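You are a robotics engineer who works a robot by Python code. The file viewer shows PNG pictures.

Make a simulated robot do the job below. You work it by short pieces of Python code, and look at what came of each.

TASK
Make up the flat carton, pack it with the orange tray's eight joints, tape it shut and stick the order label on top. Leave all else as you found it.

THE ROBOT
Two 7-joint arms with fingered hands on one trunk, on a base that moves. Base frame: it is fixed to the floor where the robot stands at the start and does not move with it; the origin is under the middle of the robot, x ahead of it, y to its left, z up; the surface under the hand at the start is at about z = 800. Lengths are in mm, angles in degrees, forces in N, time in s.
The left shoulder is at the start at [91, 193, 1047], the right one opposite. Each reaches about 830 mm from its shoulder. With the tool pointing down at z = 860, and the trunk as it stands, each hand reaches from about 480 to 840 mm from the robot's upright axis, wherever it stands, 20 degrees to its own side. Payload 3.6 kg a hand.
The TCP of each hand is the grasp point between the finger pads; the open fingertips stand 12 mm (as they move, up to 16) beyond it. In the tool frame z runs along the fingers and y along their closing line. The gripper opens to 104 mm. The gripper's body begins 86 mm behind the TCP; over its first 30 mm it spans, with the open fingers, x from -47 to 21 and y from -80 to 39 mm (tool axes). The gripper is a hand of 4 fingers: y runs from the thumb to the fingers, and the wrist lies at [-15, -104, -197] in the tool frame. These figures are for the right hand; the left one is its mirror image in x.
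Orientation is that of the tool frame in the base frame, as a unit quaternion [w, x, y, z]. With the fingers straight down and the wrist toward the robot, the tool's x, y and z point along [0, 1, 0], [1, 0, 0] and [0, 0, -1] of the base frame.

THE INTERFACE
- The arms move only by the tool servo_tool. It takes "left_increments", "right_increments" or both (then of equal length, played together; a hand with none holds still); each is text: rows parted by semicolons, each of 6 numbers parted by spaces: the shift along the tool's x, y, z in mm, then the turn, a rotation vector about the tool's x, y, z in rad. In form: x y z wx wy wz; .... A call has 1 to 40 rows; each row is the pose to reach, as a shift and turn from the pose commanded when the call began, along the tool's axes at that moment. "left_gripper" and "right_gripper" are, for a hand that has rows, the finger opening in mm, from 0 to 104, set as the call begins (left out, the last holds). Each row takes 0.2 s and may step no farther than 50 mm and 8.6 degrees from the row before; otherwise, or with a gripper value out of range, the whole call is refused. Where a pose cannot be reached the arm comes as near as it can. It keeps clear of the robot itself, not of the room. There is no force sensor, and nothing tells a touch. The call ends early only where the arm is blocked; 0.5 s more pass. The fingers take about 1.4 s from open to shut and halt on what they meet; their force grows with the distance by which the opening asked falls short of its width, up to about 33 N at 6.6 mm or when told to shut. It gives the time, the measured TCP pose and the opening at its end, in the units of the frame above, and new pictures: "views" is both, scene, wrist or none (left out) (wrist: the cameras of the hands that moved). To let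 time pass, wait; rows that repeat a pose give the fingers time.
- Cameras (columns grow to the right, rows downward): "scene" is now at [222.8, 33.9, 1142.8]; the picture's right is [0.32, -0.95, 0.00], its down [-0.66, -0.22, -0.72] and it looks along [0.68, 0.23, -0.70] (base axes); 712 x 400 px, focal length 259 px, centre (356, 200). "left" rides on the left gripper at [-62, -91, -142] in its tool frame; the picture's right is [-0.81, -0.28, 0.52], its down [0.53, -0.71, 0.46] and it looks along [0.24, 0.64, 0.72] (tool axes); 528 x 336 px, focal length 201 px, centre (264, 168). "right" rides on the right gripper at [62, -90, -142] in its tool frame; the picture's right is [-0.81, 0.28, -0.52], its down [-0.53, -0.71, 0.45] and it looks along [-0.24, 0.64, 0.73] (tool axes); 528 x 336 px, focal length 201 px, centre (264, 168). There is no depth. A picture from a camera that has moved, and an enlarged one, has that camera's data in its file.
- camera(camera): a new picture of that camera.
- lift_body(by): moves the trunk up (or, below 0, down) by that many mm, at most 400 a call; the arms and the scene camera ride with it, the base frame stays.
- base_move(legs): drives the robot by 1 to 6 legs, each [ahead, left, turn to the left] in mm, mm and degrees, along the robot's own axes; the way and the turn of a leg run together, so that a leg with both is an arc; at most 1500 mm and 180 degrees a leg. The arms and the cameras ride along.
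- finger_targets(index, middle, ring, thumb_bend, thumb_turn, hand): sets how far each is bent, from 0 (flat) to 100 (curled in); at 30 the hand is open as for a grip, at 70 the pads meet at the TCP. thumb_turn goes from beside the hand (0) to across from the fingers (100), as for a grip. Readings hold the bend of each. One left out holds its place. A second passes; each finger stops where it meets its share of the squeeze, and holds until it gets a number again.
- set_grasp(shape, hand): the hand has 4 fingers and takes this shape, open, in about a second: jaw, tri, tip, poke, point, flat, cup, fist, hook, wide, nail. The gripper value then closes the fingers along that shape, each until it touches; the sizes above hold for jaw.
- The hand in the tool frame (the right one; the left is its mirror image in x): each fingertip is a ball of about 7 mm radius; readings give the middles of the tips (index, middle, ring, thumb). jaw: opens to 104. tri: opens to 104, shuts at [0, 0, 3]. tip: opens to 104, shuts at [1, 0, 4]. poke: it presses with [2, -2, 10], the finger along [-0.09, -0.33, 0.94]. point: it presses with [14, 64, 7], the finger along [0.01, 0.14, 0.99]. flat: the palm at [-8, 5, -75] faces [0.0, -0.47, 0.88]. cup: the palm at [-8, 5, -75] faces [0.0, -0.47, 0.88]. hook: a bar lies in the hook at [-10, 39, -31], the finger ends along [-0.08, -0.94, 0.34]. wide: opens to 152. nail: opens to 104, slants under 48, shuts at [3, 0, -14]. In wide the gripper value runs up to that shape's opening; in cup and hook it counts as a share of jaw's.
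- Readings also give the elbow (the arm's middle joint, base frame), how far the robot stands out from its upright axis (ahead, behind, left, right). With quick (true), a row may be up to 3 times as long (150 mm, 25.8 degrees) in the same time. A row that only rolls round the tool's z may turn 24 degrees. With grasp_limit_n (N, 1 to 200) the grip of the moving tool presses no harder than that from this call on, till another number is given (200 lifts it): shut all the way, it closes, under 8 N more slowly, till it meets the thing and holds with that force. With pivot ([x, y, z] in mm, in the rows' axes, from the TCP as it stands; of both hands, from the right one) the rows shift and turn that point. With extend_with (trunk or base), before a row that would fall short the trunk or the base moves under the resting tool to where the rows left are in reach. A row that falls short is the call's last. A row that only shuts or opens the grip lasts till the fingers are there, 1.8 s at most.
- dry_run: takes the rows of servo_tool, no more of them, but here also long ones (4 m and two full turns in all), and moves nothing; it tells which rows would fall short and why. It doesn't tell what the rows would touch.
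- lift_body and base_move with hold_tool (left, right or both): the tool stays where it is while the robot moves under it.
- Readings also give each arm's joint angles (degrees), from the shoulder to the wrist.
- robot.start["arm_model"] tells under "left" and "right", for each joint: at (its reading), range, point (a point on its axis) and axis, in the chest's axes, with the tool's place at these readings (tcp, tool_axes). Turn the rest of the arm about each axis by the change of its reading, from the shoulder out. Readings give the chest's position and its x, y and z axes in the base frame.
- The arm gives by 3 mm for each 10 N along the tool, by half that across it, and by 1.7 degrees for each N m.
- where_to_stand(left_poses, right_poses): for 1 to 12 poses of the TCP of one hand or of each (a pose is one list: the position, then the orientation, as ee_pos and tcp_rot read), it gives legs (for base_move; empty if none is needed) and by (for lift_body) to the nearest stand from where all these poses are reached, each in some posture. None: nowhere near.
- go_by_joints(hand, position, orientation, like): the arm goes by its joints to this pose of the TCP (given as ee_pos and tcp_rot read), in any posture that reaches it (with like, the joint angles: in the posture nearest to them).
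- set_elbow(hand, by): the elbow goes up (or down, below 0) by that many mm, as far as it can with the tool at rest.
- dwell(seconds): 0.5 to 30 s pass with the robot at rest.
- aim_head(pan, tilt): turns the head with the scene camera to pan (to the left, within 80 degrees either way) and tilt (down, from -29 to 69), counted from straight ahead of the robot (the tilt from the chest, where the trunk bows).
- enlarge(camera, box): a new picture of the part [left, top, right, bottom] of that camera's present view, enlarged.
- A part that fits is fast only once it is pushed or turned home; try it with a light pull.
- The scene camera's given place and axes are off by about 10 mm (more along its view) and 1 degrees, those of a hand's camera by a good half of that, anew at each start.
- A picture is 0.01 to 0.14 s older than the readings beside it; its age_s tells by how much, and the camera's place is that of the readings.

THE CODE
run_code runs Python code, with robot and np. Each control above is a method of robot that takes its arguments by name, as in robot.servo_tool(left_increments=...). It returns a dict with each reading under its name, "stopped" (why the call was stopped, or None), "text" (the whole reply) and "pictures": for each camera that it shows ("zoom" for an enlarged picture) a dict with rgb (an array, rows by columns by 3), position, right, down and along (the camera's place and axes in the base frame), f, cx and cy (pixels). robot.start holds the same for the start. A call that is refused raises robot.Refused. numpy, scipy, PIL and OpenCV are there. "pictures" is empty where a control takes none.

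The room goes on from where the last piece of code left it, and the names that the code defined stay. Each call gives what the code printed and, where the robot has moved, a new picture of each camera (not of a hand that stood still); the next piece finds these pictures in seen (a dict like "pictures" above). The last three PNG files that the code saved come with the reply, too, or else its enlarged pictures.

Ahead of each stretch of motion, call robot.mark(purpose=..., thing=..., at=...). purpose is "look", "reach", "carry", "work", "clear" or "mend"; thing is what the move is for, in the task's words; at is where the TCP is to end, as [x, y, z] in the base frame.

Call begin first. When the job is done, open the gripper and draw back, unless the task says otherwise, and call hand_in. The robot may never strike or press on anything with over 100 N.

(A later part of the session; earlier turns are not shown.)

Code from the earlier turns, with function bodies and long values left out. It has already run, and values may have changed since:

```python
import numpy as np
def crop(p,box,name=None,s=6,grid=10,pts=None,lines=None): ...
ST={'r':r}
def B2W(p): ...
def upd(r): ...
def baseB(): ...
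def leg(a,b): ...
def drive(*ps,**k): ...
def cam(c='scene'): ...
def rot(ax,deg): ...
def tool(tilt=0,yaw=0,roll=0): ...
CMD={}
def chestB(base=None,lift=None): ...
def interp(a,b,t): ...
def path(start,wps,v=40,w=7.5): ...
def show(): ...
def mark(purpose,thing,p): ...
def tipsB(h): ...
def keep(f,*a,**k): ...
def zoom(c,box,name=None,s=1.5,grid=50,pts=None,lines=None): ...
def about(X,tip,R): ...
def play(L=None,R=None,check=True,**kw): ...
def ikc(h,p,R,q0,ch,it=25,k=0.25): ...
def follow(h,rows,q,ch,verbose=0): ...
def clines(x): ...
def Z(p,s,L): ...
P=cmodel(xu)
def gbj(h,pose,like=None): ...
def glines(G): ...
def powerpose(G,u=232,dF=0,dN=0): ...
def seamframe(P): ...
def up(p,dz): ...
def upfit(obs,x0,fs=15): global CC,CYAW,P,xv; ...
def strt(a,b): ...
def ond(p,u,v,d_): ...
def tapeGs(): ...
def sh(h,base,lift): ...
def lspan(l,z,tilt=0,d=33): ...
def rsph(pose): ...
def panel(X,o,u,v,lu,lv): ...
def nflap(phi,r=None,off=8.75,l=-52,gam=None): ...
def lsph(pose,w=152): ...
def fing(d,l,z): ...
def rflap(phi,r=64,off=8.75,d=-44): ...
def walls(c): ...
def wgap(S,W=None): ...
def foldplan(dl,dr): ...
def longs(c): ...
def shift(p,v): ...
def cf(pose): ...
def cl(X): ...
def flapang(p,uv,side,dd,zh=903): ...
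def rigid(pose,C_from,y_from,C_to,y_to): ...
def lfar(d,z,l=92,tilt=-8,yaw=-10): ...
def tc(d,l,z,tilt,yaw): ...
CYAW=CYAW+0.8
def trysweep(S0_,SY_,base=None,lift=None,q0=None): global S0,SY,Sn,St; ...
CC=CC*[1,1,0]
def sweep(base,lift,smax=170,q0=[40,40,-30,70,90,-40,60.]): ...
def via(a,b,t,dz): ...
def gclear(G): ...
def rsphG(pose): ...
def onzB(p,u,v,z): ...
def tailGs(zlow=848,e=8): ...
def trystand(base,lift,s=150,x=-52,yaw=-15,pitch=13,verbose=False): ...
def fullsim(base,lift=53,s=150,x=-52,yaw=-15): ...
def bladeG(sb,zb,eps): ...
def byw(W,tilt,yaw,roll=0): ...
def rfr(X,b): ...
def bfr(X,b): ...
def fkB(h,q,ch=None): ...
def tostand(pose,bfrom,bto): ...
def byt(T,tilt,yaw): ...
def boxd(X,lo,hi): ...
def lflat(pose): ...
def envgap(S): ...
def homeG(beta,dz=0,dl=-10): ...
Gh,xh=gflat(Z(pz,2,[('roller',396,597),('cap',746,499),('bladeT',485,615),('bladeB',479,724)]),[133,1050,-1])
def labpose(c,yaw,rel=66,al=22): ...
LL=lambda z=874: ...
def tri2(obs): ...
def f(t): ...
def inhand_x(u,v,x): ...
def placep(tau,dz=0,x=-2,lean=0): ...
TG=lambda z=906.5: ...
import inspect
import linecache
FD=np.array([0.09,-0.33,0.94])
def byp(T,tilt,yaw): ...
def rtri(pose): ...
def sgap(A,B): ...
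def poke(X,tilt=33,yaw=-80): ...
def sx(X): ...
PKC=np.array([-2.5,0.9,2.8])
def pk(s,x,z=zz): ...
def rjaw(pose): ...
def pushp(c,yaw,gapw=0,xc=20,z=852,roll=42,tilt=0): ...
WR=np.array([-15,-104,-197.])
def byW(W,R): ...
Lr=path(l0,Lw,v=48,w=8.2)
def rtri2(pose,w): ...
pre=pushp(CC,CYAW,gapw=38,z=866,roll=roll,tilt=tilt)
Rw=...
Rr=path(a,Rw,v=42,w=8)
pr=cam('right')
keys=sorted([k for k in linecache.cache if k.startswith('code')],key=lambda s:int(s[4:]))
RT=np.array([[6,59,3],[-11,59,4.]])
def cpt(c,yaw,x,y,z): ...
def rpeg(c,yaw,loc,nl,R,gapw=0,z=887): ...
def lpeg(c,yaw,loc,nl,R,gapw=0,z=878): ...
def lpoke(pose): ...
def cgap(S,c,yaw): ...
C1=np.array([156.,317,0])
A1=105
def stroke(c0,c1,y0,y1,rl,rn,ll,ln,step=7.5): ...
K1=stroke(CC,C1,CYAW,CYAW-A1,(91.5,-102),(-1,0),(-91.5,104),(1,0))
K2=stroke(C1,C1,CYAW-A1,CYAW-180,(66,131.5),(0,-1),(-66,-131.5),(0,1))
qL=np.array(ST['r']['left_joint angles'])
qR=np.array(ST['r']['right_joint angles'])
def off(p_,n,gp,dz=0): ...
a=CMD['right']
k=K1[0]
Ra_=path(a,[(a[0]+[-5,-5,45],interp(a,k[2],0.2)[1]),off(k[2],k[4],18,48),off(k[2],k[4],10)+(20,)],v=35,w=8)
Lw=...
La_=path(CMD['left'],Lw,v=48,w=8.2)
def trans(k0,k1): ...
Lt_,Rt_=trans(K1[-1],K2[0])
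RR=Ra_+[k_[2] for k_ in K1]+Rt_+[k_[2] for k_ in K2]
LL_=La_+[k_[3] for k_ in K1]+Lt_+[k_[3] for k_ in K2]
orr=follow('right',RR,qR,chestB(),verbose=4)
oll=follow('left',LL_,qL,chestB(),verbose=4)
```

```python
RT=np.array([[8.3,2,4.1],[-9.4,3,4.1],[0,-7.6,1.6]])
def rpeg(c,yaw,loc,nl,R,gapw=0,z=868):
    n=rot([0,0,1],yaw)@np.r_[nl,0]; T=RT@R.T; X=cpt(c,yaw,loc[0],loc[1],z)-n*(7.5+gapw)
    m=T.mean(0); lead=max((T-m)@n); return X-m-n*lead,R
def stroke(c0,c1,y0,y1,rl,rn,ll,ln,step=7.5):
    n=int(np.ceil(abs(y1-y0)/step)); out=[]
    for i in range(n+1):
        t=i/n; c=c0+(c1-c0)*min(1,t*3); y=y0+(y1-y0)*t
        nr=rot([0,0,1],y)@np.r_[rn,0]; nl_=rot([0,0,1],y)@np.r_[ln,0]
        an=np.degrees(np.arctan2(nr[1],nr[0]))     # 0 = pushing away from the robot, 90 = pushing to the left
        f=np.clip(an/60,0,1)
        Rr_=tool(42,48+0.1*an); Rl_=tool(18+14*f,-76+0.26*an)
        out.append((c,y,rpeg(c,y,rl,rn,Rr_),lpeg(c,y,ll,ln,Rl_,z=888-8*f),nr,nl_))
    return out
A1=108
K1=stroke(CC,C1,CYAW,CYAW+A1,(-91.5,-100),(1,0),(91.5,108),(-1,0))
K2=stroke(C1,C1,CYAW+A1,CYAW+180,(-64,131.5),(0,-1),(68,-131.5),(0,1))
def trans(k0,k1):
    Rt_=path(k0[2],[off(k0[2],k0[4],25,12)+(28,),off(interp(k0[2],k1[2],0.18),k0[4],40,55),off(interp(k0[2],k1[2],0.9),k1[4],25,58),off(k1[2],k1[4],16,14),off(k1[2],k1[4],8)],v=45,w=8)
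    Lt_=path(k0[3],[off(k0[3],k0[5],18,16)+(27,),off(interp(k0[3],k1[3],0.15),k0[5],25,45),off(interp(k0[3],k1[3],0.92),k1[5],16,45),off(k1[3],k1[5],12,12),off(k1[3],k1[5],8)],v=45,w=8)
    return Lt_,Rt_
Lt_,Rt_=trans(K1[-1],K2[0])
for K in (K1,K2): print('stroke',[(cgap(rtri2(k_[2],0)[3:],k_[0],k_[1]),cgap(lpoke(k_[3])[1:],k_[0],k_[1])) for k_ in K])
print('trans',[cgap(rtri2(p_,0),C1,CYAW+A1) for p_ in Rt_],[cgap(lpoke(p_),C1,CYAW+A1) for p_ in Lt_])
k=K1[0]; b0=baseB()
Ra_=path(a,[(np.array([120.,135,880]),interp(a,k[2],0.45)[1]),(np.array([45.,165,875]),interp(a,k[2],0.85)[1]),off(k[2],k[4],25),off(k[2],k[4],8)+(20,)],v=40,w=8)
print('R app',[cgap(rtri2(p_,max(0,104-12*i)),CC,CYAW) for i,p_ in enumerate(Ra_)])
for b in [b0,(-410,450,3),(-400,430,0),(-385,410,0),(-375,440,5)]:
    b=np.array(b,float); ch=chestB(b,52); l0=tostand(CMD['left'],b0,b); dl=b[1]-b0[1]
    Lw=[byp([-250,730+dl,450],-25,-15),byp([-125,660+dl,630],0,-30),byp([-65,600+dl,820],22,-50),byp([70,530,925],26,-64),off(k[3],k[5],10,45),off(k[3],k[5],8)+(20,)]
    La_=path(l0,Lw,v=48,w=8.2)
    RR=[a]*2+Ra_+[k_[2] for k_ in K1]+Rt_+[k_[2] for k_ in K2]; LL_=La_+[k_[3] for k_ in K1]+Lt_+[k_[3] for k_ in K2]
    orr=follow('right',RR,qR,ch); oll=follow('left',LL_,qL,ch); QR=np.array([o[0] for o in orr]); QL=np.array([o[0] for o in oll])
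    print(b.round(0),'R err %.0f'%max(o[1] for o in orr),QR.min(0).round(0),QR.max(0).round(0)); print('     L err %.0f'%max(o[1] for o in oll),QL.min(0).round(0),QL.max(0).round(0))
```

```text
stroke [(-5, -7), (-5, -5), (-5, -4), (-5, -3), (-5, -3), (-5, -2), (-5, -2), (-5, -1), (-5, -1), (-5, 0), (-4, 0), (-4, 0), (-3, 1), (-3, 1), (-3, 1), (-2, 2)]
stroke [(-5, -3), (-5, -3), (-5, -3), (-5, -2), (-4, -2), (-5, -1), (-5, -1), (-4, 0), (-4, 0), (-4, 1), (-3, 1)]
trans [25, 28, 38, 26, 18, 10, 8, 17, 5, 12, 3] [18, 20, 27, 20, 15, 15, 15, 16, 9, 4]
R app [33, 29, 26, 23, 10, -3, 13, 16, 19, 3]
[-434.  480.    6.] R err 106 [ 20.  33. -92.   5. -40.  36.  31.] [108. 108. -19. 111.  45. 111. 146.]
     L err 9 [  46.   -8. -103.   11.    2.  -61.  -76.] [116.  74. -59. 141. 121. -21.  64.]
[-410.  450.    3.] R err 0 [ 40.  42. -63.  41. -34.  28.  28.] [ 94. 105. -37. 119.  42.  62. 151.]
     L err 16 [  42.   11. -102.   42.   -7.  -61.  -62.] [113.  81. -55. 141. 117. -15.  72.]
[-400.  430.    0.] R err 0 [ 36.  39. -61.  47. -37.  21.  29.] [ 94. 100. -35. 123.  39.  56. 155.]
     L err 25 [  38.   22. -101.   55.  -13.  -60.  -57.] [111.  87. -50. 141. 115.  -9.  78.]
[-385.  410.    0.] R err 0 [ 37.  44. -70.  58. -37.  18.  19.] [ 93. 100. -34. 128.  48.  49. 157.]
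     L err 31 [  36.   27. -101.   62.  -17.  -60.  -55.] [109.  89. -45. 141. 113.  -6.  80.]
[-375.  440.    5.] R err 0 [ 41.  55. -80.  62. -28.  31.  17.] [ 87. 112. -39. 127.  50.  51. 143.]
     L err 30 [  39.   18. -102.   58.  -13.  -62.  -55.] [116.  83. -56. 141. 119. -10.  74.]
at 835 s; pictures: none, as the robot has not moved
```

```python
def stroke(c0,c1,y0,y1,rl,rn,ll0,ll1,ln,step=7.5):
    n=int(np.ceil(abs(y1-y0)/step)); out=[]
    for i in range(n+1):
        t=i/n; c=c0+(c1-c0)*min(1,t*3); y=y0+(y1-y0)*t
        nr=rot([0,0,1],y)@np.r_[rn,0]; nl_=rot([0,0,1],y)@np.r_[ln,0]
        an=np.degrees(np.arctan2(nr[1],nr[0])); f=np.clip(an/60,0,1)
        Rr_=tool(54,40+0.22*an); Rl_=tool(18+20*f,-77+0.2*an)
        ll=np.array(ll0)+(np.array(ll1)-ll0)*t
        out.append((c,y,rpeg(c,y,rl,rn,Rr_,z=872),lpeg(c,y,ll,ln,Rl_,z=889-9*f),nr,nl_))
    return out
A1=110
K1=stroke(CC,C1,CYAW,CYAW+A1,(-91.5,-100),(1,0),(91.5,114),(91.5,106),(-1,0))
K2=stroke(C1,C1,CYAW+A1,CYAW+180,(-62,131.5),(0,-1),(72,-131.5),(68,-131.5),(0,1))
def trans(k0,k1):
    Rt_=path(k0[2],[off(k0[2],k0[4],25,14)+(29,),off(interp(k0[2],k1[2],0.18),k0[4],40,62),off(interp(k0[2],k1[2],0.9),k1[4],35,62),off(k1[2],k1[4],22,14),off(k1[2],k1[4],10)],v=45,w=8)
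    Lt_=path(k0[3],[off(k0[3],k0[5],18,16)+(27,),off(interp(k0[3],k1[3],0.15),k0[5],25,45),off(interp(k0[3],k1[3],0.92),k1[5],16,45),off(k1[3],k1[5],13,12),off(k1[3],k1[5],10)],v=45,w=8)
    return Lt_,Rt_
Lt_,Rt_=trans(K1[-1],K2[0])
for K in (K1,K2): print('stroke',[(cgap(rtri2(k_[2],0)[3:],k_[0],k_[1]),cgap(lpoke(k_[3])[1:],k_[0],k_[1])) for k_ in K])
print('trans',[cgap(rtri2(p_,0),C1,CYAW+A1) for p_ in Rt_],[cgap(lpoke(p_),C1,CYAW+A1) for p_ in Lt_])
k=K1[0]; b0=baseB(); BT_=np.array([-403.,447,2.5])
ch=chestB(BT_,52); l0=tostand(CMD['left'],b0,BT_); a1=tostand(CMD['right'],b0,BT_); print(a1[0].round(0),cgap(rtri2(a1,104),CC,CYAW))
Ra_=path(a1,[(np.array([125.,110,880]),interp(a1,k[2],0.45)[1]),(np.array([30.,150,875]),interp(a1,k[2],0.85)[1]),off(k[2],k[4],28),off(k[2],k[4],10)+(20,)],v=40,w=8)
print('R app',[cgap(rtri2(p_,max(0,104-12*i)),CC,CYAW) for i,p_ in enumerate(Ra_)],min(envgap(rtri2(p_,50))[1] for p_ in Ra_+[k_[2] for k_ in K1+K2]))
Lw=[byp([-230,705,450],-25,-15),byp([-110,650,630],0,-33),byp([-50,600,815],22,-55),byp([75,530,930],24,-68),off(k[3],k[5],10,45),off(k[3],k[5],10)+(23,)]
La_=path(l0,Lw,v=48,w=8.2); print('L app',[min(envgap(lpoke(p_))) for p_ in La_])
RR=[a1]*2+Ra_+[k_[2] for k_ in K1]+Rt_+[k_[2] for k_ in K2]; LL_=La_+[k_[3] for k_ in K1]+Lt_+[k_[3] for k_ in K2]
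orr=follow('right',RR,qR,ch,verbose=5); oll=follow('left',LL_,qL,ch,verbose=5)
print([round(o[1]) for o in oll if o[1]>1],[round(o[1]) for o in orr if o[1]>1],max(o[3][3][1] for o in oll))
```

```text
stroke [(2, -3), (3, -3), (3, -3), (3, -3), (4, -2), (4, -2), (4, -1), (4, 0), (4, 1), (4, 1), (4, 2), (4, 2), (4, 3), (4, 3), (4, 4), (4, 4)]
stroke [(3, -3), (4, -2), (4, -2), (4, -1), (4, 0), (4, 0), (4, 1), (4, 2), (4, 2), (4, 2), (4, 3)]
trans [25, 30, 45, 35, 23, 16, 16, 29, 15, 19, 7] [18, 20, 27, 21, 16, 15, 16, 17, 12, 7]
[211.  66. 865.] 107
R app [97, 84, 69, 54, 36, 21, 36, 26, 23, 7] 39
L app [222, 208, 186, 156, 137, 119, 101, 79, 58, 47, 37, 27, 25, 44, 39, 64, 93, 84, 64, 45, 28, 19, 25, 10, 2]
   0 [211.  66. 865.] err 0 0 q [ 74.  68. -48.  61. -30.  48. 146.] elb [-195.  -19. 1012.] wr [ 78. -93. 952.]
   5 [125. 110. 880.] err 0 0 q [ 29.  91. -28.  96.  27.  33.  78.] elb [-274.  -53. 1091.] wr [-24. -44. 945.]
   10 [ 39. 205. 875.] err 0 0 q [ 34.  98. -53. 121.  65.  47.   2.] elb [-282.  -53. 1121.] wr [-117.   48.  906.]
   15 [110. 179. 875.] err 0 0 q [ 41.  85. -42. 103.  35.  40.  35.] elb [-271.  -50. 1059.] wr [-33.  10. 906.]
   20 [198. 179. 875.] err 0 0 q [ 68.  65. -50.  74.  -2.  50.  69.] elb [-197.  -11.  990.] wr [ 80.  -9. 906.]
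   25 [272. 229. 875.] err 0 0 q [ 88.  44. -58.  43. -14.  66.  76.] elb [-96.  67. 979.] wr [182.  26. 906.]
   30 [264. 213. 937.] err 19 6 q [104.  32. -65.   7. -15.  91.  78.] elb [ -36.  129. 1029.] wr [210.  -6. 958.]
   35 [ 41. 190. 937.] err 36 7 q [ 16. 105. -28. 111.  48.  51.  31.] elb [-257.  -45. 1157.] wr [-59.   2. 950.]
   40 [ 65. 187. 875.] err 0 0 q [ 26.  94. -38. 110.  48.  47.  21.] elb [-276.  -53. 1103.] wr [-75.  15. 906.]
   45 [155. 159. 875.] err 0 0 q [ 53.  71. -37.  81.  -1.  52.  68.] elb [-235.  -27.  996.] wr [ 40. -30. 906.]
   49 [229. 175. 875.] err 0 0 q [ 77.  53. -46.  53. -18.  67.  78.] elb [-143.   29.  971.] wr [134. -25. 906.]
   0 [-340.  721.  390.] err 0 0 q [  45.   45. -102.   78.   21.  -35.   61.] elb [-288.  845.  864.] wr [-277.  718.  604.]
   5 [-181.  685.  525.] err 0 0 q [ 46.  64. -86. 113.  -3. -38.  68.] elb [-299.  913.  944.] wr [-220.  721.  742.]
   10 [-85. 633. 707.] err 0 0 q [ 59.  81. -81. 136.   5. -24.  51.] elb [-302.  948. 1033.] wr [-173.  735.  885.]
   15 [ 14. 568. 875.] err 0 0 q [ 93.  75. -77. 132.  91. -25. -18.] elb [-246.  942. 1055.] wr [ -56.  727. 1015.]
   20 [191. 478. 934.] err 0 0 q [105.  36. -68.  84. 110. -51. -40.] elb [ -75.  814. 1036.] wr [ 155.  645. 1080.]
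   25 [258. 441. 891.] err 0 0 q [105.  16. -64.  51. 110. -60. -59.] elb [ -34.  716. 1025.] wr [ 233.  605. 1041.]
   30 [158. 469. 885.] err 0 0 q [ 86.  41. -59.  97. 103. -38. -41.] elb [-122.  836.  967.] wr [102. 654. 997.]
   35 [ 71. 439. 882.] err 0 0 q [ 75.  48. -60. 122.  61. -24.   0.] elb [-173.  865.  944.] wr [-14. 626. 973.]
   40 [ 19. 366. 882.] err 0 0 q [ 58.  29. -53. 134.  22. -47.  21.] elb [-194.  781.  854.] wr [-89. 539. 973.]
   45 [126. 418. 929.] err 0 0 q [ 85.  37. -56. 112.  70. -39.  -4.] elb [-115.  822.  958.] wr [  48.  596. 1039.]
   50 [263. 448. 887.] err 0 0 q [ 97.  18. -54.  56. 105. -57. -58.] elb [-48. 728. 991.] wr [ 221.  625. 1018.]
   55 [185. 473. 883.] err 0 0 q [ 80.  35. -48.  91. 101. -42. -46.] elb [-124.  813.  936.] wr [119. 663. 982.]
   60 [ 94. 462. 882.] err 0 0 q [ 69.  47. -51. 119.  70. -27. -11.] elb [-184.  861.  928.] wr [  3. 645. 973.]
   61 [ 77. 453. 882.] err 0 0 q [ 65.  46. -49. 123.  59. -29.  -2.] elb [-193.  858.  917.] wr [-18. 634. 973.]
[] [3, 8, 19, 40, 62, 82, 113, 36] 954.4574666857545
at 835 s; pictures: none, as the robot has not moved
```

```python
def stroke(c0,c1,y0,y1,rl,rn,ll0,ll1,ln,step=7.5):
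    n=int(np.ceil(abs(y1-y0)/step)); out=[]
    for i in range(n+1):
        t=i/n; c=c0+(c1-c0)*min(1,t*3); y=y0+(y1-y0)*t
        nr=rot([0,0,1],y)@np.r_[rn,0]; nl_=rot([0,0,1],y)@np.r_[ln,0]
        an=np.degrees(np.arctan2(nr[1],nr[0])); f=np.clip(an/60,0,1)
        Rr_=tool(56,22+0.30*an); Rl_=tool(18+20*f,-77+0.2*an)
        ll=np.array(ll0)+(np.array(ll1)-ll0)*t
        out.append((c,y,rpeg(c,y,rl,rn,Rr_,z=872),lpeg(c,y,ll,ln,Rl_,z=889-9*f),nr,nl_))
    return out
A1=108
K1=stroke(CC,C1,CYAW,CYAW+A1,(-91.5,-104),(1,0),(91.5,114),(91.5,106),(-1,0))
K2=stroke(C1,C1,CYAW+A1,CYAW+180,(-62,131.5),(0,-1),(72,-131.5),(68,-131.5),(0,1))
def trans(k0,k1):
    Rt_=path(k0[2],[shift(off(k0[2],k0[4],20,10),[-22,-6,0])+(34,),off(interp(k0[2],k1[2],0.35),k0[4],40,55),off(interp(k0[2],k1[2],0.92),k1[4],38,55),off(k1[2],k1[4],22,14),off(k1[2],k1[4],10)],v=45,w=8)
    Lt_=path(k0[3],[off(k0[3],k0[5],18,16)+(27,),off(interp(k0[3],k1[3],0.15),k0[5],25,45),off(interp(k0[3],k1[3],0.92),k1[5],16,45),off(k1[3],k1[5],13,12),off(k1[3],k1[5],10)],v=45,w=8)
    return Lt_,Rt_
Lt_,Rt_=trans(K1[-1],K2[0])
for K in (K1,K2): print('stroke',[(cgap(rtri2(k_[2],0)[3:],k_[0],k_[1]),cgap(lpoke(k_[3])[1:],k_[0],k_[1])) for k_ in K])
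print('trans',[cgap(rtri2(p_,0),C1,CYAW+A1) for p_ in Rt_],[cgap(lpoke(p_),C1,CYAW+A1) for p_ in Lt_])
k=K1[0]
Ra_=path(a1,[(np.array([125.,105,878]),interp(a1,k[2],0.45)[1]),(np.array([35.,145,872]),interp(a1,k[2],0.85)[1]),off(k[2],k[4],28),off(k[2],k[4],10)+(20,)],v=40,w=8)
print('R app',[cgap(rtri2(p_,max(0,104-12*i)),CC,CYAW) for i,p_ in enumerate(Ra_)],min(envgap(rtri2(p_,50))[1] for p_ in Ra_+[k_[2] for k_ in K1+K2]))
RR=[a1]*2+Ra_+[k_[2] for k_ in K1]+Rt_+[k_[2] for k_ in K2]
orr=follow('right',RR,qR,ch,verbose=3)
print([round(o[1]) for o in orr if o[1]>1])
```

```text
stroke [(5, -3), (5, -3), (5, -3), (5, -3), (5, -2), (5, -2), (5, -1), (5, 0), (5, 1), (5, 1), (5, 2), (5, 2), (5, 3), (4, 3), (4, 3), (4, 4)]
stroke [(5, -3), (5, -3), (5, -2), (5, -1), (5, -1), (5, 0), (5, 1), (5, 1), (5, 2), (5, 2), (5, 3)]
trans [17, 21, 35, 25, 14, 6, 9, 28, 19, 7] [18, 20, 27, 21, 16, 15, 16, 17, 12, 7]
R app [96, 86, 76, 63, 45, 29, 37, 25, 23, 7] 37
   0 [211.  66. 865.] err 0 0 q [ 74.  68. -48.  61. -30.  48. 146.] elb [-195.  -19. 1012.] wr [ 78. -93. 952.]
   3 [168.  85. 872.] err 0 0 q [ 51.  82. -38.  86.  -8.  29. 121.] elb [-256.  -46. 1048.] wr [ 16. -58. 952.]
   6 [ 95. 118. 876.] err 0 0 q [ 36. 101. -48. 112.  74.  36.  28.] elb [-283.  -51. 1140.] wr [-83.  -3. 936.]
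   9 [ 38. 173. 873.] err 0 0 q [ 38. 100. -63. 128.  89.  55. -17.] elb [-289.  -53. 1132.] wr [-157.   68.  904.]
   12 [ 69. 204. 875.] err 0 0 q [ 41.  92. -58. 128.  95.  49. -30.] elb [-282.  -53. 1088.] wr [-128.  102.  898.]
   15 [113. 177. 875.] err 0 0 q [ 45.  89. -54. 114.  76.  39.  -6.] elb [-276.  -52. 1075.] wr [-72.  54. 898.]
   18 [163. 170. 875.] err 0 0 q [ 54.  80. -52.  99.  47.  33.  24.] elb [-253.  -42. 1035.] wr [ -7.  26. 898.]
   21 [215. 181. 875.] err 0 0 q [ 71.  69. -60.  83.  22.  36.  49.] elb [-204.  -20. 1005.] wr [ 63.  19. 898.]
   24 [261. 211. 875.] err 0 0 q [ 83.  58. -68.  66.  10.  44.  61.] elb [-146.   16.  992.] wr [128.  33. 898.]
   27 [292. 257. 875.] err 0 0 q [ 91.  46. -72.  51.   4.  53.  66.] elb [-96.  62. 987.] wr [180.  65. 898.]
   30 [222. 201. 930.] err 0 0 q [ 80.  71. -63.  87.  15.  34.  60.] elb [-196.  -23. 1026.] wr [ 79.  30. 953.]
   33 [107. 196. 930.] err 0 0 q [ 49.  95. -50. 118.  67.  35.   8.] elb [-282.  -54. 1108.] wr [-61.  50. 953.]
   36 [ 26. 195. 889.] err 0 0 q [ 43. 101. -67. 131.  83.  54. -18.] elb [-295.  -53. 1135.] wr [-161.   75.  912.]
   39 [ 62. 191. 875.] err 0 0 q [ 45.  95. -63. 123.  79.  47. -12.] elb [-286.  -54. 1104.] wr [-120.   64.  898.]
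   42 [114. 165. 875.] err 0 0 q [ 49.  88. -56. 106.  56.  41.  16.] elb [-273.  -52. 1073.] wr [-53.  18. 898.]
   45 [172. 159. 875.] err 0 0 q [ 61.  76. -55.  88.  26.  41.  46.] elb [-237.  -36. 1023.] wr [ 22.  -6. 898.]
   48 [229. 175. 875.] err 0 0 q [ 77.  63. -62.  68.   7.  49.  63.] elb [-174.   -2.  995.] wr [ 99.  -6. 898.]
[]
at 835 s; pictures: none, as the robot has not moved
```

```python
mark('mend','packed carton, to turn its untaped end to the left',off(k[2],k[4],10)[0])
keep(drive,BT_); show()
a1=CMD['right']; l0=CMD['left']
Ra_=path(a1,[(np.array([125.,105,878]),interp(a1,k[2],0.45)[1]),(np.array([35.,145,872]),interp(a1,k[2],0.85)[1]),off(k[2],k[4],28),off(k[2],k[4],12)+(20,)],v=24,w=5)
Lw=[byp([-235,705,450],-25,-15),byp([-118,650,630],0,-33),byp([-60,600,818],22,-55),byp([75,530,932],24,-68),off(k[3],k[5],13,47),off(k[3],k[5],13)+(24,)]
La_=path(l0,Lw,v=48,w=8.2); print(len(La_),len(Ra_))
play(La_,Ra_,gr=0); show(); print(cl(tipsB('left')).round(0).tolist(),cl(tipsB('right')).round(0).tolist())
r=upd(robot.aim_head(pan=-8,tilt=44))
pa=zoom('scene',[230,100,640,330],'a.png',s=2,lines=clines(xv)[:6])
```

```text
legs [[28.9, -35.5, -3.69]] -> base [-408.52  448.32    2.53]
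  cmd of right changed by [-1.59 -0.33 -0.1 ] 0.1 deg
left [-377.86  724.22  368.2 ] off [ 0.51 -0.26  0.43] 0.2 deg w 0.0 q [  46.   39. -106.   69.   30.  -33.   56.] elb [-287.  822.  844.]
right [210.37  65.75 864.3 ] off [1.59 0.33 0.1 ] 0.1 deg w 97.9 q [ 75.  68. -47.  60. -32.  49. 147.] elb [-195.  -16. 1007.]
base [-408.52  448.32    2.53] lift 53.0 t 836.3
25 15
left [270.46 442.9  890.6 ] off [-0.37  0.38 -0.  ] 0.1 deg w 0.0 q [109.  12. -66.  41. 114. -62. -65.] elb [ -26.  695. 1036.]
right [ 58.41 200.86 874.9 ] off [ 0.91 -2.06  0.35] 0.2 deg w 0.1 q [ 37.  94. -56. 129.  94.  51. -29.] elb [-289.  -50. 1093.]
base [-408.32  448.08    2.52] lift 53.0 t 842.1
[[113.0, 116.0, 888.0], [119.0, 137.0, 933.0], [135.0, 145.0, 941.0], [105.0, 132.0, 928.0]] [[-117.0, -97.0, 873.0], [-114.0, -115.0, 874.0], [-164.0, -148.0, 907.0], [-119.0, -106.0, 876.0]]
at 843 s; pictures: scene, right, left, a.png
```

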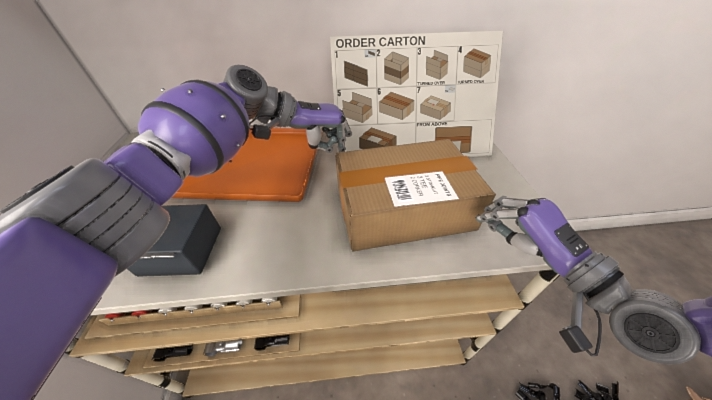

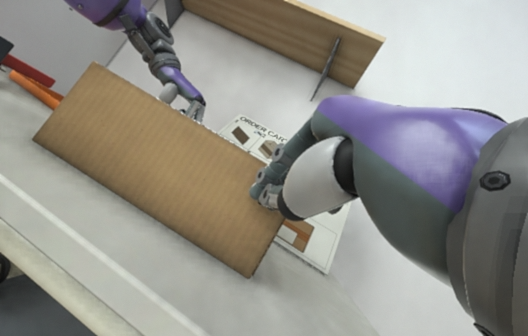

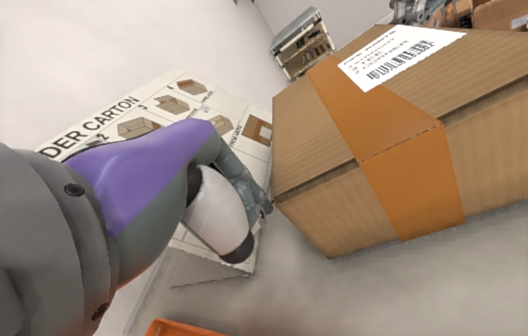

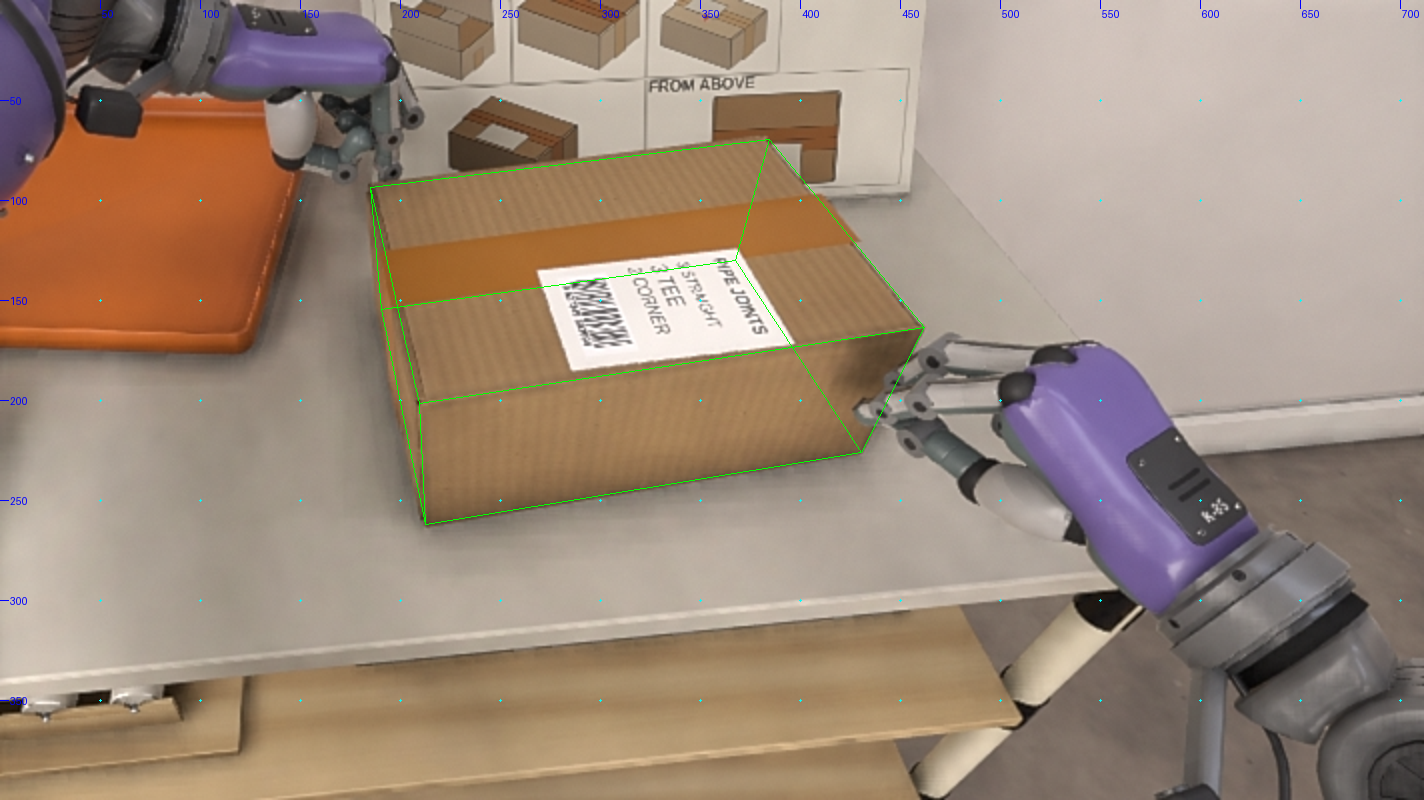

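```python
def boxl(c,yaw,z0=801,z1=906):
    T=[cpt(c,yaw,x,y,z1) for x,y in [(-91.5,-131.5),(-91.5,131.5),(91.5,131.5),(91.5,-131.5),(-91.5,-131.5)]]
    return [[B2W(t) for t in T],[B2W(np.r_[t[:2],z0]) for t in T]]
mark('work','packed carton, turn it round',K1[-1][2][0])
play([k_[3] for k_ in K1[:6]],[k_[2] for k_ in K1[:6]]); show()
pa=zoom('scene',[230,100,640,330],'a.png',s=2,lines=boxl(K1[5][0],K1[5][1]))
```

```text
left [160.86 469.55 885.4 ] off [1.38 0.59 0.62] 0.3 deg w 0.0 q [ 95.  42. -69.  95. 111. -33. -44.] elb [-115.  844.  989.]
right [145.37 170.42 874.6 ] off [ 0.64 -0.06  0.05] 0.1 deg w 0.1 q [ 48.  83. -47. 104.  56.  33.  16.] elb [-266.  -44. 1046.]
base [-408.32  448.08    2.52] lift 53.0 t 845.2
at 845 s; pictures: scene, right, left, a.png
```

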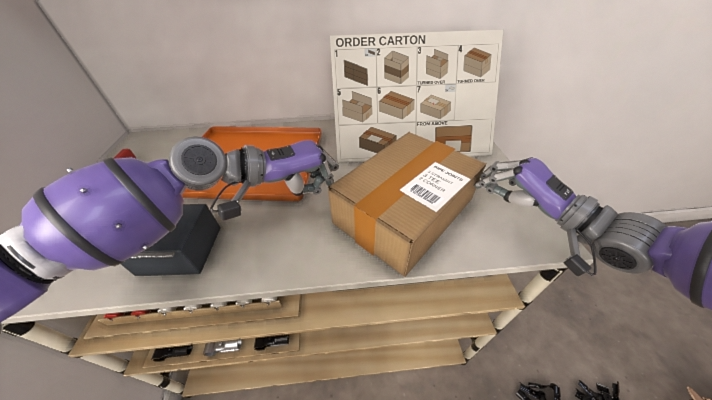

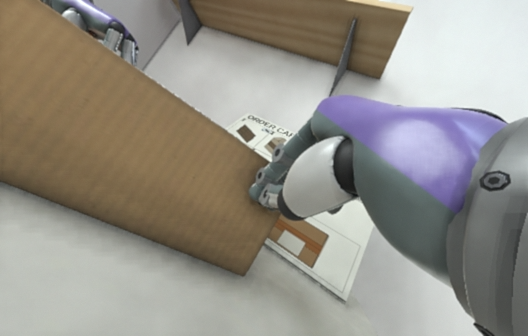

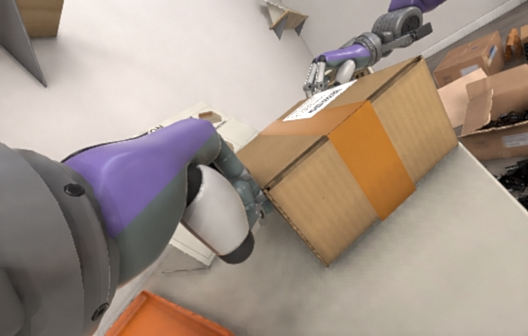

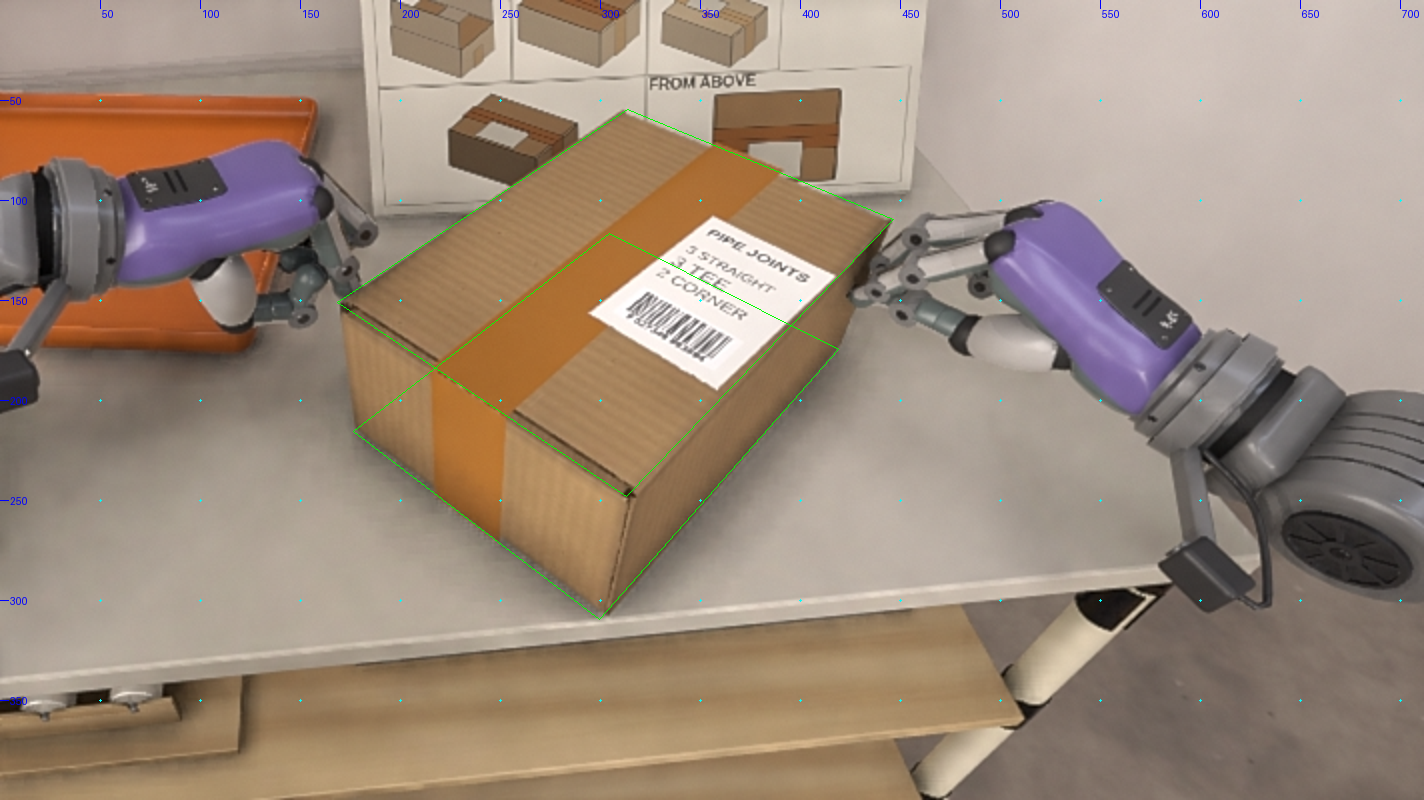

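```python
play([k_[3] for k_ in K1[6:]],[k_[2] for k_ in K1[6:]]); show()
pa=zoom('scene',[230,100,640,330],'a.png',s=2,lines=boxl(K1[-1][0],K1[-1][1]))
```

```text
left [ 20.82 371.41 881.4 ] off [ 0.37  1.01 -0.25] 0.2 deg w 0.0 q [ 65.  33. -58. 133.  21. -44.  26.] elb [-181.  800.  869.]
right [294.72 257.14 874.3 ] off [ 2.42 -0.35 -0.77] 0.1 deg w 0.1 q [ 92.  44. -70.  48.   1.  54.  68.] elb [-98.  69. 985.]
base [-408.32  448.08    2.52] lift 53.0 t 848.1
at 848 s; pictures: scene, right, left, a.png
```

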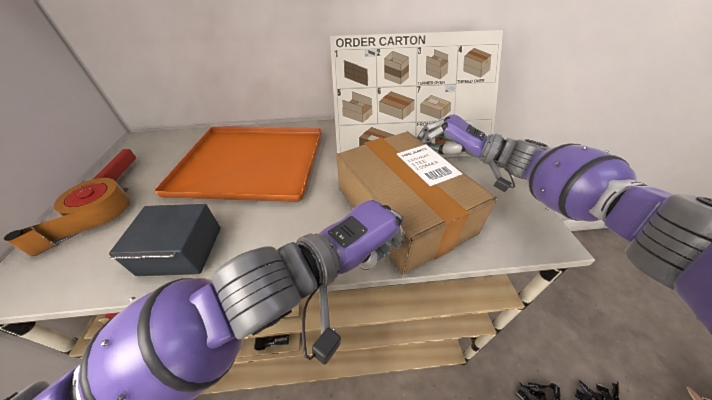

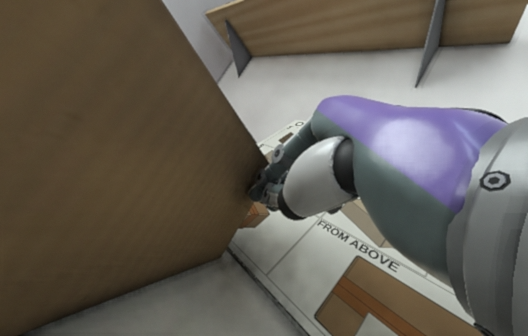

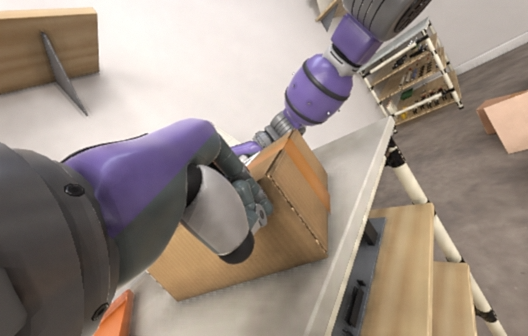

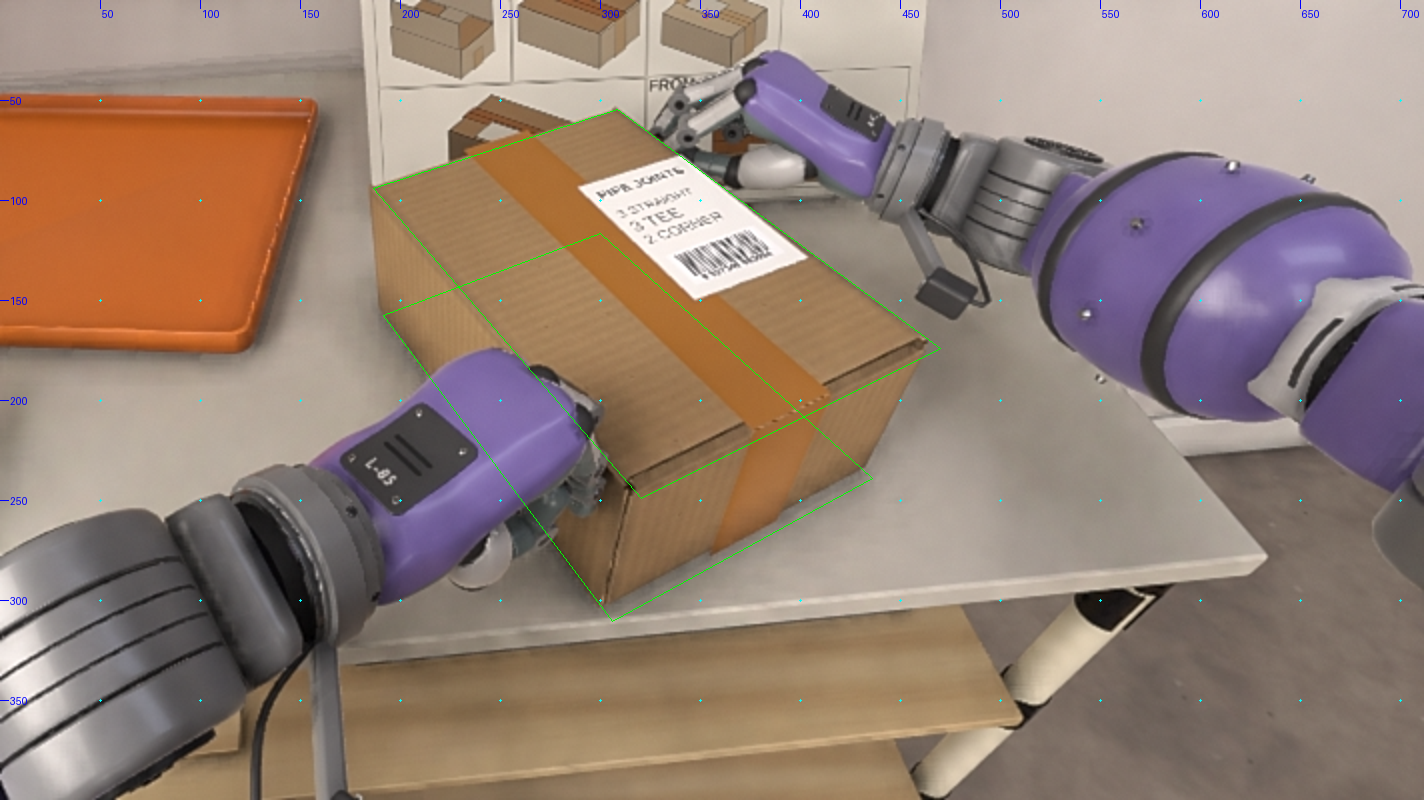

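```python
C1b=C1+rot([0,0,1],CYAW+A1)@[0,-5.5,0]; C2=np.array([161.,317,0])
K2=stroke(C1b,C2,CYAW+A1,CYAW+181,(-62,131.5),(0,-1),(70,-131.5),(68,-131.5),(0,1))
def trans(k0,k1):
    Rt_=path(k0[2],[shift(off(k0[2],k0[4],20,10),[-22,-6,0])+(34,),off(interp(k0[2],k1[2],0.35),k0[4],42,62),off(interp(k0[2],k1[2],0.94),k1[4],40,66),off(k1[2],k1[4],24,14),off(k1[2],k1[4],10)],v=45,w=8)
    Lt_=path(k0[3],[off(k0[3],k0[5],18,16)+(27,),off(interp(k0[3],k1[3],0.15),k0[5],25,48),off(interp(k0[3],k1[3],0.96),k1[5],18,48),off(k1[3],k1[5],16,12),off(k1[3],k1[5],12)],v=45,w=8)
    return Lt_,Rt_
Lt_,Rt_=trans(K1[-1],K2[0]); n=max(len(Lt_),len(Rt_)); Lt_+= [Lt_[-1]]*(n-len(Lt_)); Rt_+=[Rt_[-1]]*(n-len(Rt_))
print([cgap(rtri2(p_,0),C1b,CYAW+A1) for p_ in Rt_],[cgap(lpoke(p_),C1b,CYAW+A1) for p_ in Lt_])
mark('work','packed carton, turn it round',K2[-1][2][0])
play(Lt_+[k_[3] for k_ in K2],Rt_+[k_[2] for k_ in K2]); show()
pa=zoom('scene',[230,100,640,330],'a.png',s=2,lines=boxl(C2,CYAW))
```

```text
[17, 23, 41, 30, 22, 15, 19, 41, 24, 21, 7] [18, 20, 29, 23, 20, 18, 18, 19, 24, 14, 9]
left [ 79.34 452.42 881.3 ] off [-0.57  0.75 -0.35] 0.4 deg w 0.0 q [ 73.  48. -56. 123.  56. -26.   4.] elb [-183.  867.  934.]
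right [237.48 173.18 875.3 ] off [ 1.42 -2.71  0.75] 0.2 deg w 0.1 q [ 84.  62. -68.  65.  10.  51.  63.] elb [-167.    2.  998.]
base [-408.35  448.17    2.52] lift 53.0 t 853.2
at 853 s; pictures: scene, right, left, a.png
```

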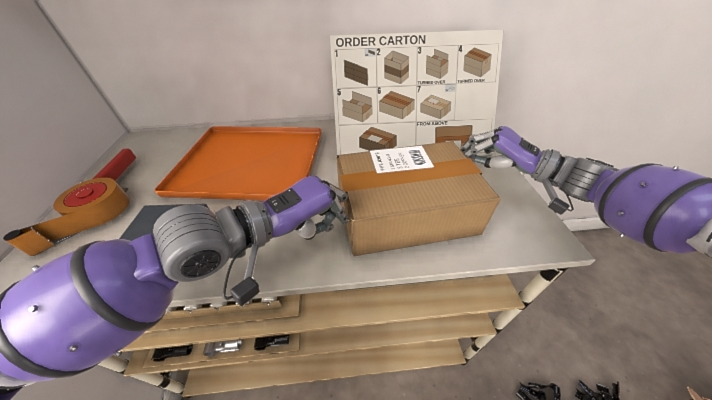

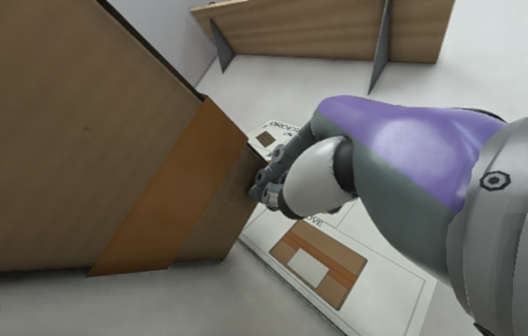

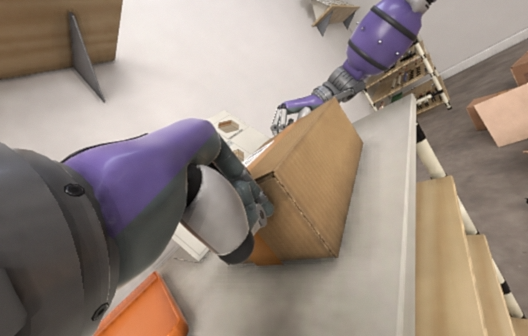

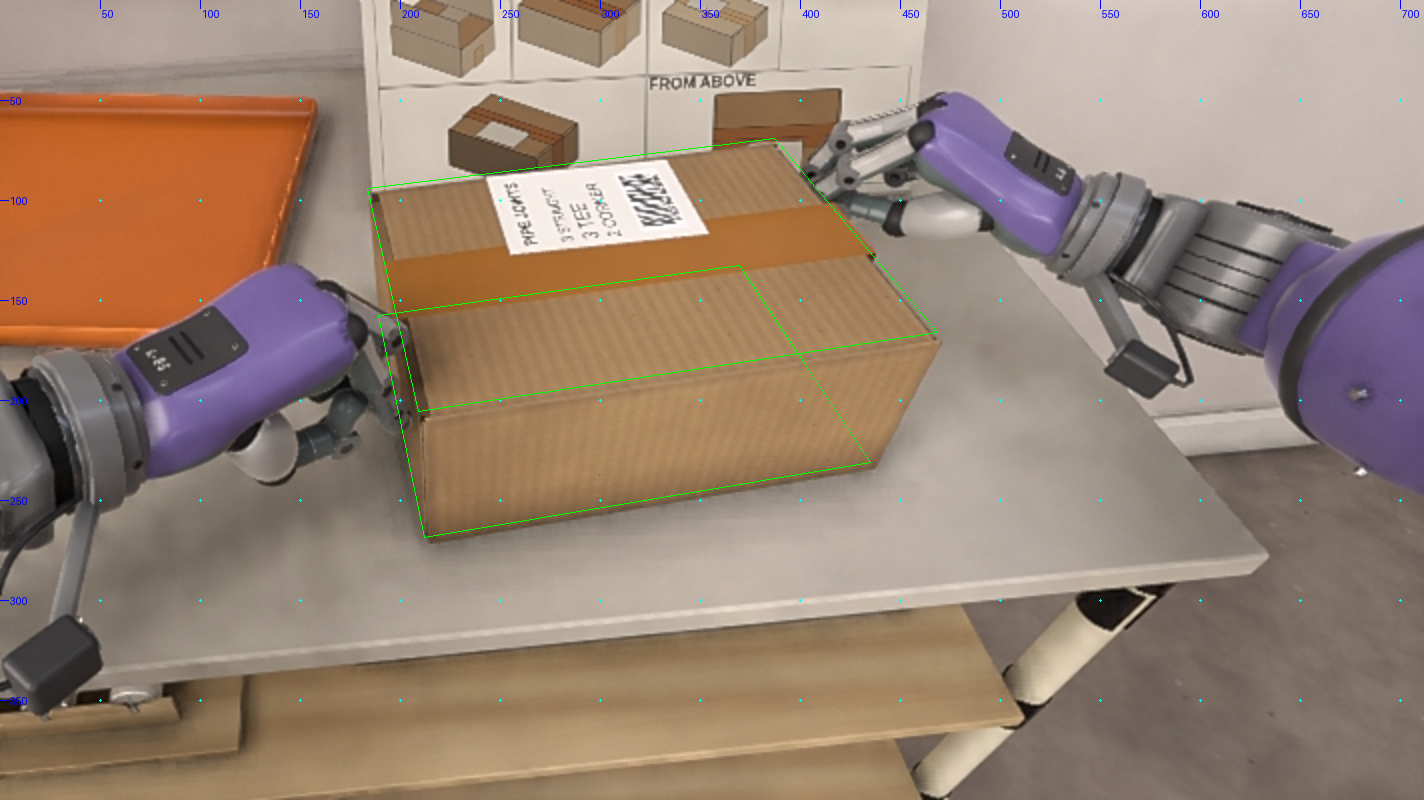

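```python
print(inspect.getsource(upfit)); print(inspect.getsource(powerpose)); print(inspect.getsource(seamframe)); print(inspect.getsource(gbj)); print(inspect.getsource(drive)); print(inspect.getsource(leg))
xv0=xv.copy()
xv=upfit(Z(pa,2,[('Af',425,419),('Bf',372,194),('Cf',774,143),('Df',940,341),('Ar',429,542),('Dr',875,467)]),xv,fs=25)
print(xv.round(1),CC,CYAW)
print(xh, Gh[0])
pg=zoom('scene',[0,135,170,265],'g.png',s=2,lines=glines(Gh))
```

```text
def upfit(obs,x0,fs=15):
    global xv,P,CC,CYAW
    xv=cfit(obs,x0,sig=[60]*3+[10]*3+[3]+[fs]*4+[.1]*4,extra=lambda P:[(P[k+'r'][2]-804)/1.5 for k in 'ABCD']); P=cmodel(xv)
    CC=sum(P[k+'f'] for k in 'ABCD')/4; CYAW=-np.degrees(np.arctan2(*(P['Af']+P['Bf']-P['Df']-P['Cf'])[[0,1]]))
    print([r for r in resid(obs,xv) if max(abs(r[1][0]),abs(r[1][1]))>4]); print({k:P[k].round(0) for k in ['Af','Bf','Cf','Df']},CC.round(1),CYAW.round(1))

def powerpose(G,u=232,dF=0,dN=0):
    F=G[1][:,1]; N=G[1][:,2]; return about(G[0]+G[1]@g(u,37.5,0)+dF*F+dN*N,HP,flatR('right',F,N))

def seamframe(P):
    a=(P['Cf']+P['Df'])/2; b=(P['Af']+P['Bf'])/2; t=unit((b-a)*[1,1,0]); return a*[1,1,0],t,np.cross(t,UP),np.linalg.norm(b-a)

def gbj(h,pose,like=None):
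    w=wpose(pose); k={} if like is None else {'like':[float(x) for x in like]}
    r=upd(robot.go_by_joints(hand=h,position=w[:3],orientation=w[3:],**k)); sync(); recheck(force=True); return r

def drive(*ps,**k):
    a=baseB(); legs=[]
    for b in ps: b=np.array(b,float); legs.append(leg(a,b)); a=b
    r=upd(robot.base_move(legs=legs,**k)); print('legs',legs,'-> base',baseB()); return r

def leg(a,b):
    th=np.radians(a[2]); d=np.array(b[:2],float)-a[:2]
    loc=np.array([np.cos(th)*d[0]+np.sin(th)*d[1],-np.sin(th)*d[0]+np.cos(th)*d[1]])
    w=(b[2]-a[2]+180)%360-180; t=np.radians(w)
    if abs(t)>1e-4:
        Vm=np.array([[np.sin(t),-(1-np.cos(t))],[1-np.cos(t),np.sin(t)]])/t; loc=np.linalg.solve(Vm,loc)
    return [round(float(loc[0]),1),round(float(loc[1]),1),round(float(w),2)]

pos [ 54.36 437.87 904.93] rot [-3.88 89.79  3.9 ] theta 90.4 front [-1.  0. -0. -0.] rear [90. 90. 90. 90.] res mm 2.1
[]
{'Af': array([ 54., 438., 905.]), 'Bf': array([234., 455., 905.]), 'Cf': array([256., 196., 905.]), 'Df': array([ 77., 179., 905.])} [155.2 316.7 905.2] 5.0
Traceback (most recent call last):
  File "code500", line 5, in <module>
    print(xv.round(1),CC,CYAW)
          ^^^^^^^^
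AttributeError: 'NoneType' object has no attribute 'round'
at 853 s; pictures: none, as the robot has not moved
```

```python
upfit(Z(pa,2,[('Af',425,419),('Bf',372,194),('Cf',774,143),('Df',940,341),('Ar',429,542),('Dr',875,467)]),xv0,fs=25)
CC=CC*[1,1,0]; S0,St,Sn,SL=seamframe(P); SY=CYAW; print(S0,St,Sn,SL,SY)
print(xh, Gh[0])
pg=zoom('scene',[0,135,170,265],'g.png',s=2,lines=glines(Gh))
GRh=powerpose(Gh,u=239,dF=-4); print(GRh[0].round(0),(GRh[0]+GRh[1]@WR).round(0),(GRh[0]+GRh[1]@[64,-97,-149]).round(0))
for b in [(-302,680,52),(-300,700,45),(-300,720,40),(-300,740,35),(-300,700,58),(-300,730,50)]:
    for lift_ in (52,0,-50,-100):
        ch=chestB(np.array(b,float),lift_); rows=path(up(GRh,110),[GRh],v=40)
        q0=ikc('right',*rows[0],np.array([110,40,-60,60,-60,50,60.]),ch,it=10)[0]
        out=follow('right',rows,q0,ch); sh=out[-1][3][1]
        print(b,lift_,'err %.0f'%max(o[1] for o in out),'dist %.0f'%np.linalg.norm(sh-out[-1][3][5]),out[-1][0].round(0),'elb',out[-1][3][3].round(0))
```

```text
pos [ 54.36 437.87 904.93] rot [-3.88 89.79  3.9 ] theta 90.4 front [-1.  0. -0. -0.] rear [90. 90. 90. 90.] res mm 2.1
[]
{'Af': array([ 54., 438., 905.]), 'Bf': array([234., 455., 905.]), 'Cf': array([256., 196., 905.]), 'Df': array([ 77., 179., 905.])} [155.2 316.7 905.2] 5.0
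[166.42 187.22   0.  ] [-0.09  1.    0.  ] [ 1.    0.09 -0.  ] 260.0000000000001 4.954822861775091
[ 134.65 1054.94   -1.8 ] [ 134.65 1054.94  828.  ]
[ 362. 1032.  775.] [371. 847. 900.] [293. 878. 861.]
(-302, 680, 52) 52 err 0 dist 557 [ 85.  50. -63.  56. -42.  33. 103.] elb [189. 636. 980.]
(-302, 680, 52) 0 err 0 dist 531 [ 94.  57. -68.  68. -46.  30. 114.] elb [207. 615. 958.]
(-302, 680, 52) -50 err 0 dist 513 [104.  62. -70.  75. -52.  31. 125.] elb [216. 604. 934.]
(-302, 680, 52) -100 err 0 dist 500 [113.  65. -71.  79. -58.  34. 134.] elb [223. 598. 905.]
(-300, 700, 45) 52 err 0 dist 564 [ 89.  42. -65.  53. -45.  35. 103.] elb [181. 642. 975.]
(-300, 700, 45) 0 err 0 dist 537 [ 98.  49. -70.  65. -49.  32. 115.] elb [200. 619. 951.]
(-300, 700, 45) -50 err 0 dist 519 [107.  54. -72.  72. -54.  33. 125.] elb [211. 607. 927.]
(-300, 700, 45) -100 err 0 dist 506 [116.  57. -72.  77. -60.  35. 135.] elb [219. 600. 899.]
(-300, 720, 40) 52 err 0 dist 569 [ 90.  37. -66.  50. -47.  38. 102.] elb [172. 650. 972.]
(-300, 720, 40) 0 err 0 dist 542 [ 99.  44. -70.  63. -51.  35. 114.] elb [192. 624. 947.]
(-300, 720, 40) -50 err 0 dist 524 [108.  48. -72.  70. -55.  35. 124.] elb [204. 611. 923.]
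(-300, 720, 40) -100 err 0 dist 511 [116.  51. -73.  75. -60.  37. 133.] elb [213. 604. 896.]
(-300, 740, 35) 52 err 0 dist 575 [ 92.  31. -66.  46. -48.  41. 101.] elb [162. 660. 971.]
(-300, 740, 35) 0 err 0 dist 548 [100.  39. -70.  60. -52.  37. 113.] elb [183. 631. 944.]
(-300, 740, 35) -50 err 0 dist 530 [109.  43. -72.  68. -55.  37. 123.] elb [195. 618. 920.]
(-300, 740, 35) -100 err 0 dist 517 [117.  46. -73.  73. -60.  38. 132.] elb [205. 610. 893.]
(-300, 700, 58) 52 err 0 dist 536 [ 76.  63. -59.  65. -33.  30.  98.] elb [200. 633. 994.]
(-300, 700, 58) 0 err 0 dist 510 [ 86.  70. -64.  75. -36.  28. 108.] elb [212. 617. 975.]
(-300, 700, 58) -50 err 0 dist 493 [ 96.  75. -66.  81. -43.  29. 119.] elb [217. 607. 950.]
(-300, 700, 58) -100 err 0 dist 480 [106.  79. -67.  86. -50.  32. 129.] elb [220. 601. 919.]
(-300, 730, 50) 52 err 0 dist 541 [ 82.  55. -63.  63. -39.  33. 101.] elb [190. 637. 984.]
(-300, 730, 50) 0 err 0 dist 515 [ 91.  62. -66.  74. -43.  31. 111.] elb [203. 619. 963.]
(-300, 730, 50) -50 err 0 dist 497 [101.  67. -68.  80. -49.  31. 122.] elb [210. 609. 937.]
(-300, 730, 50) -100 err 0 dist 484 [110.  70. -69.  84. -54.  34. 131.] elb [215. 603. 907.]
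at 855 s; pictures: g.png
```

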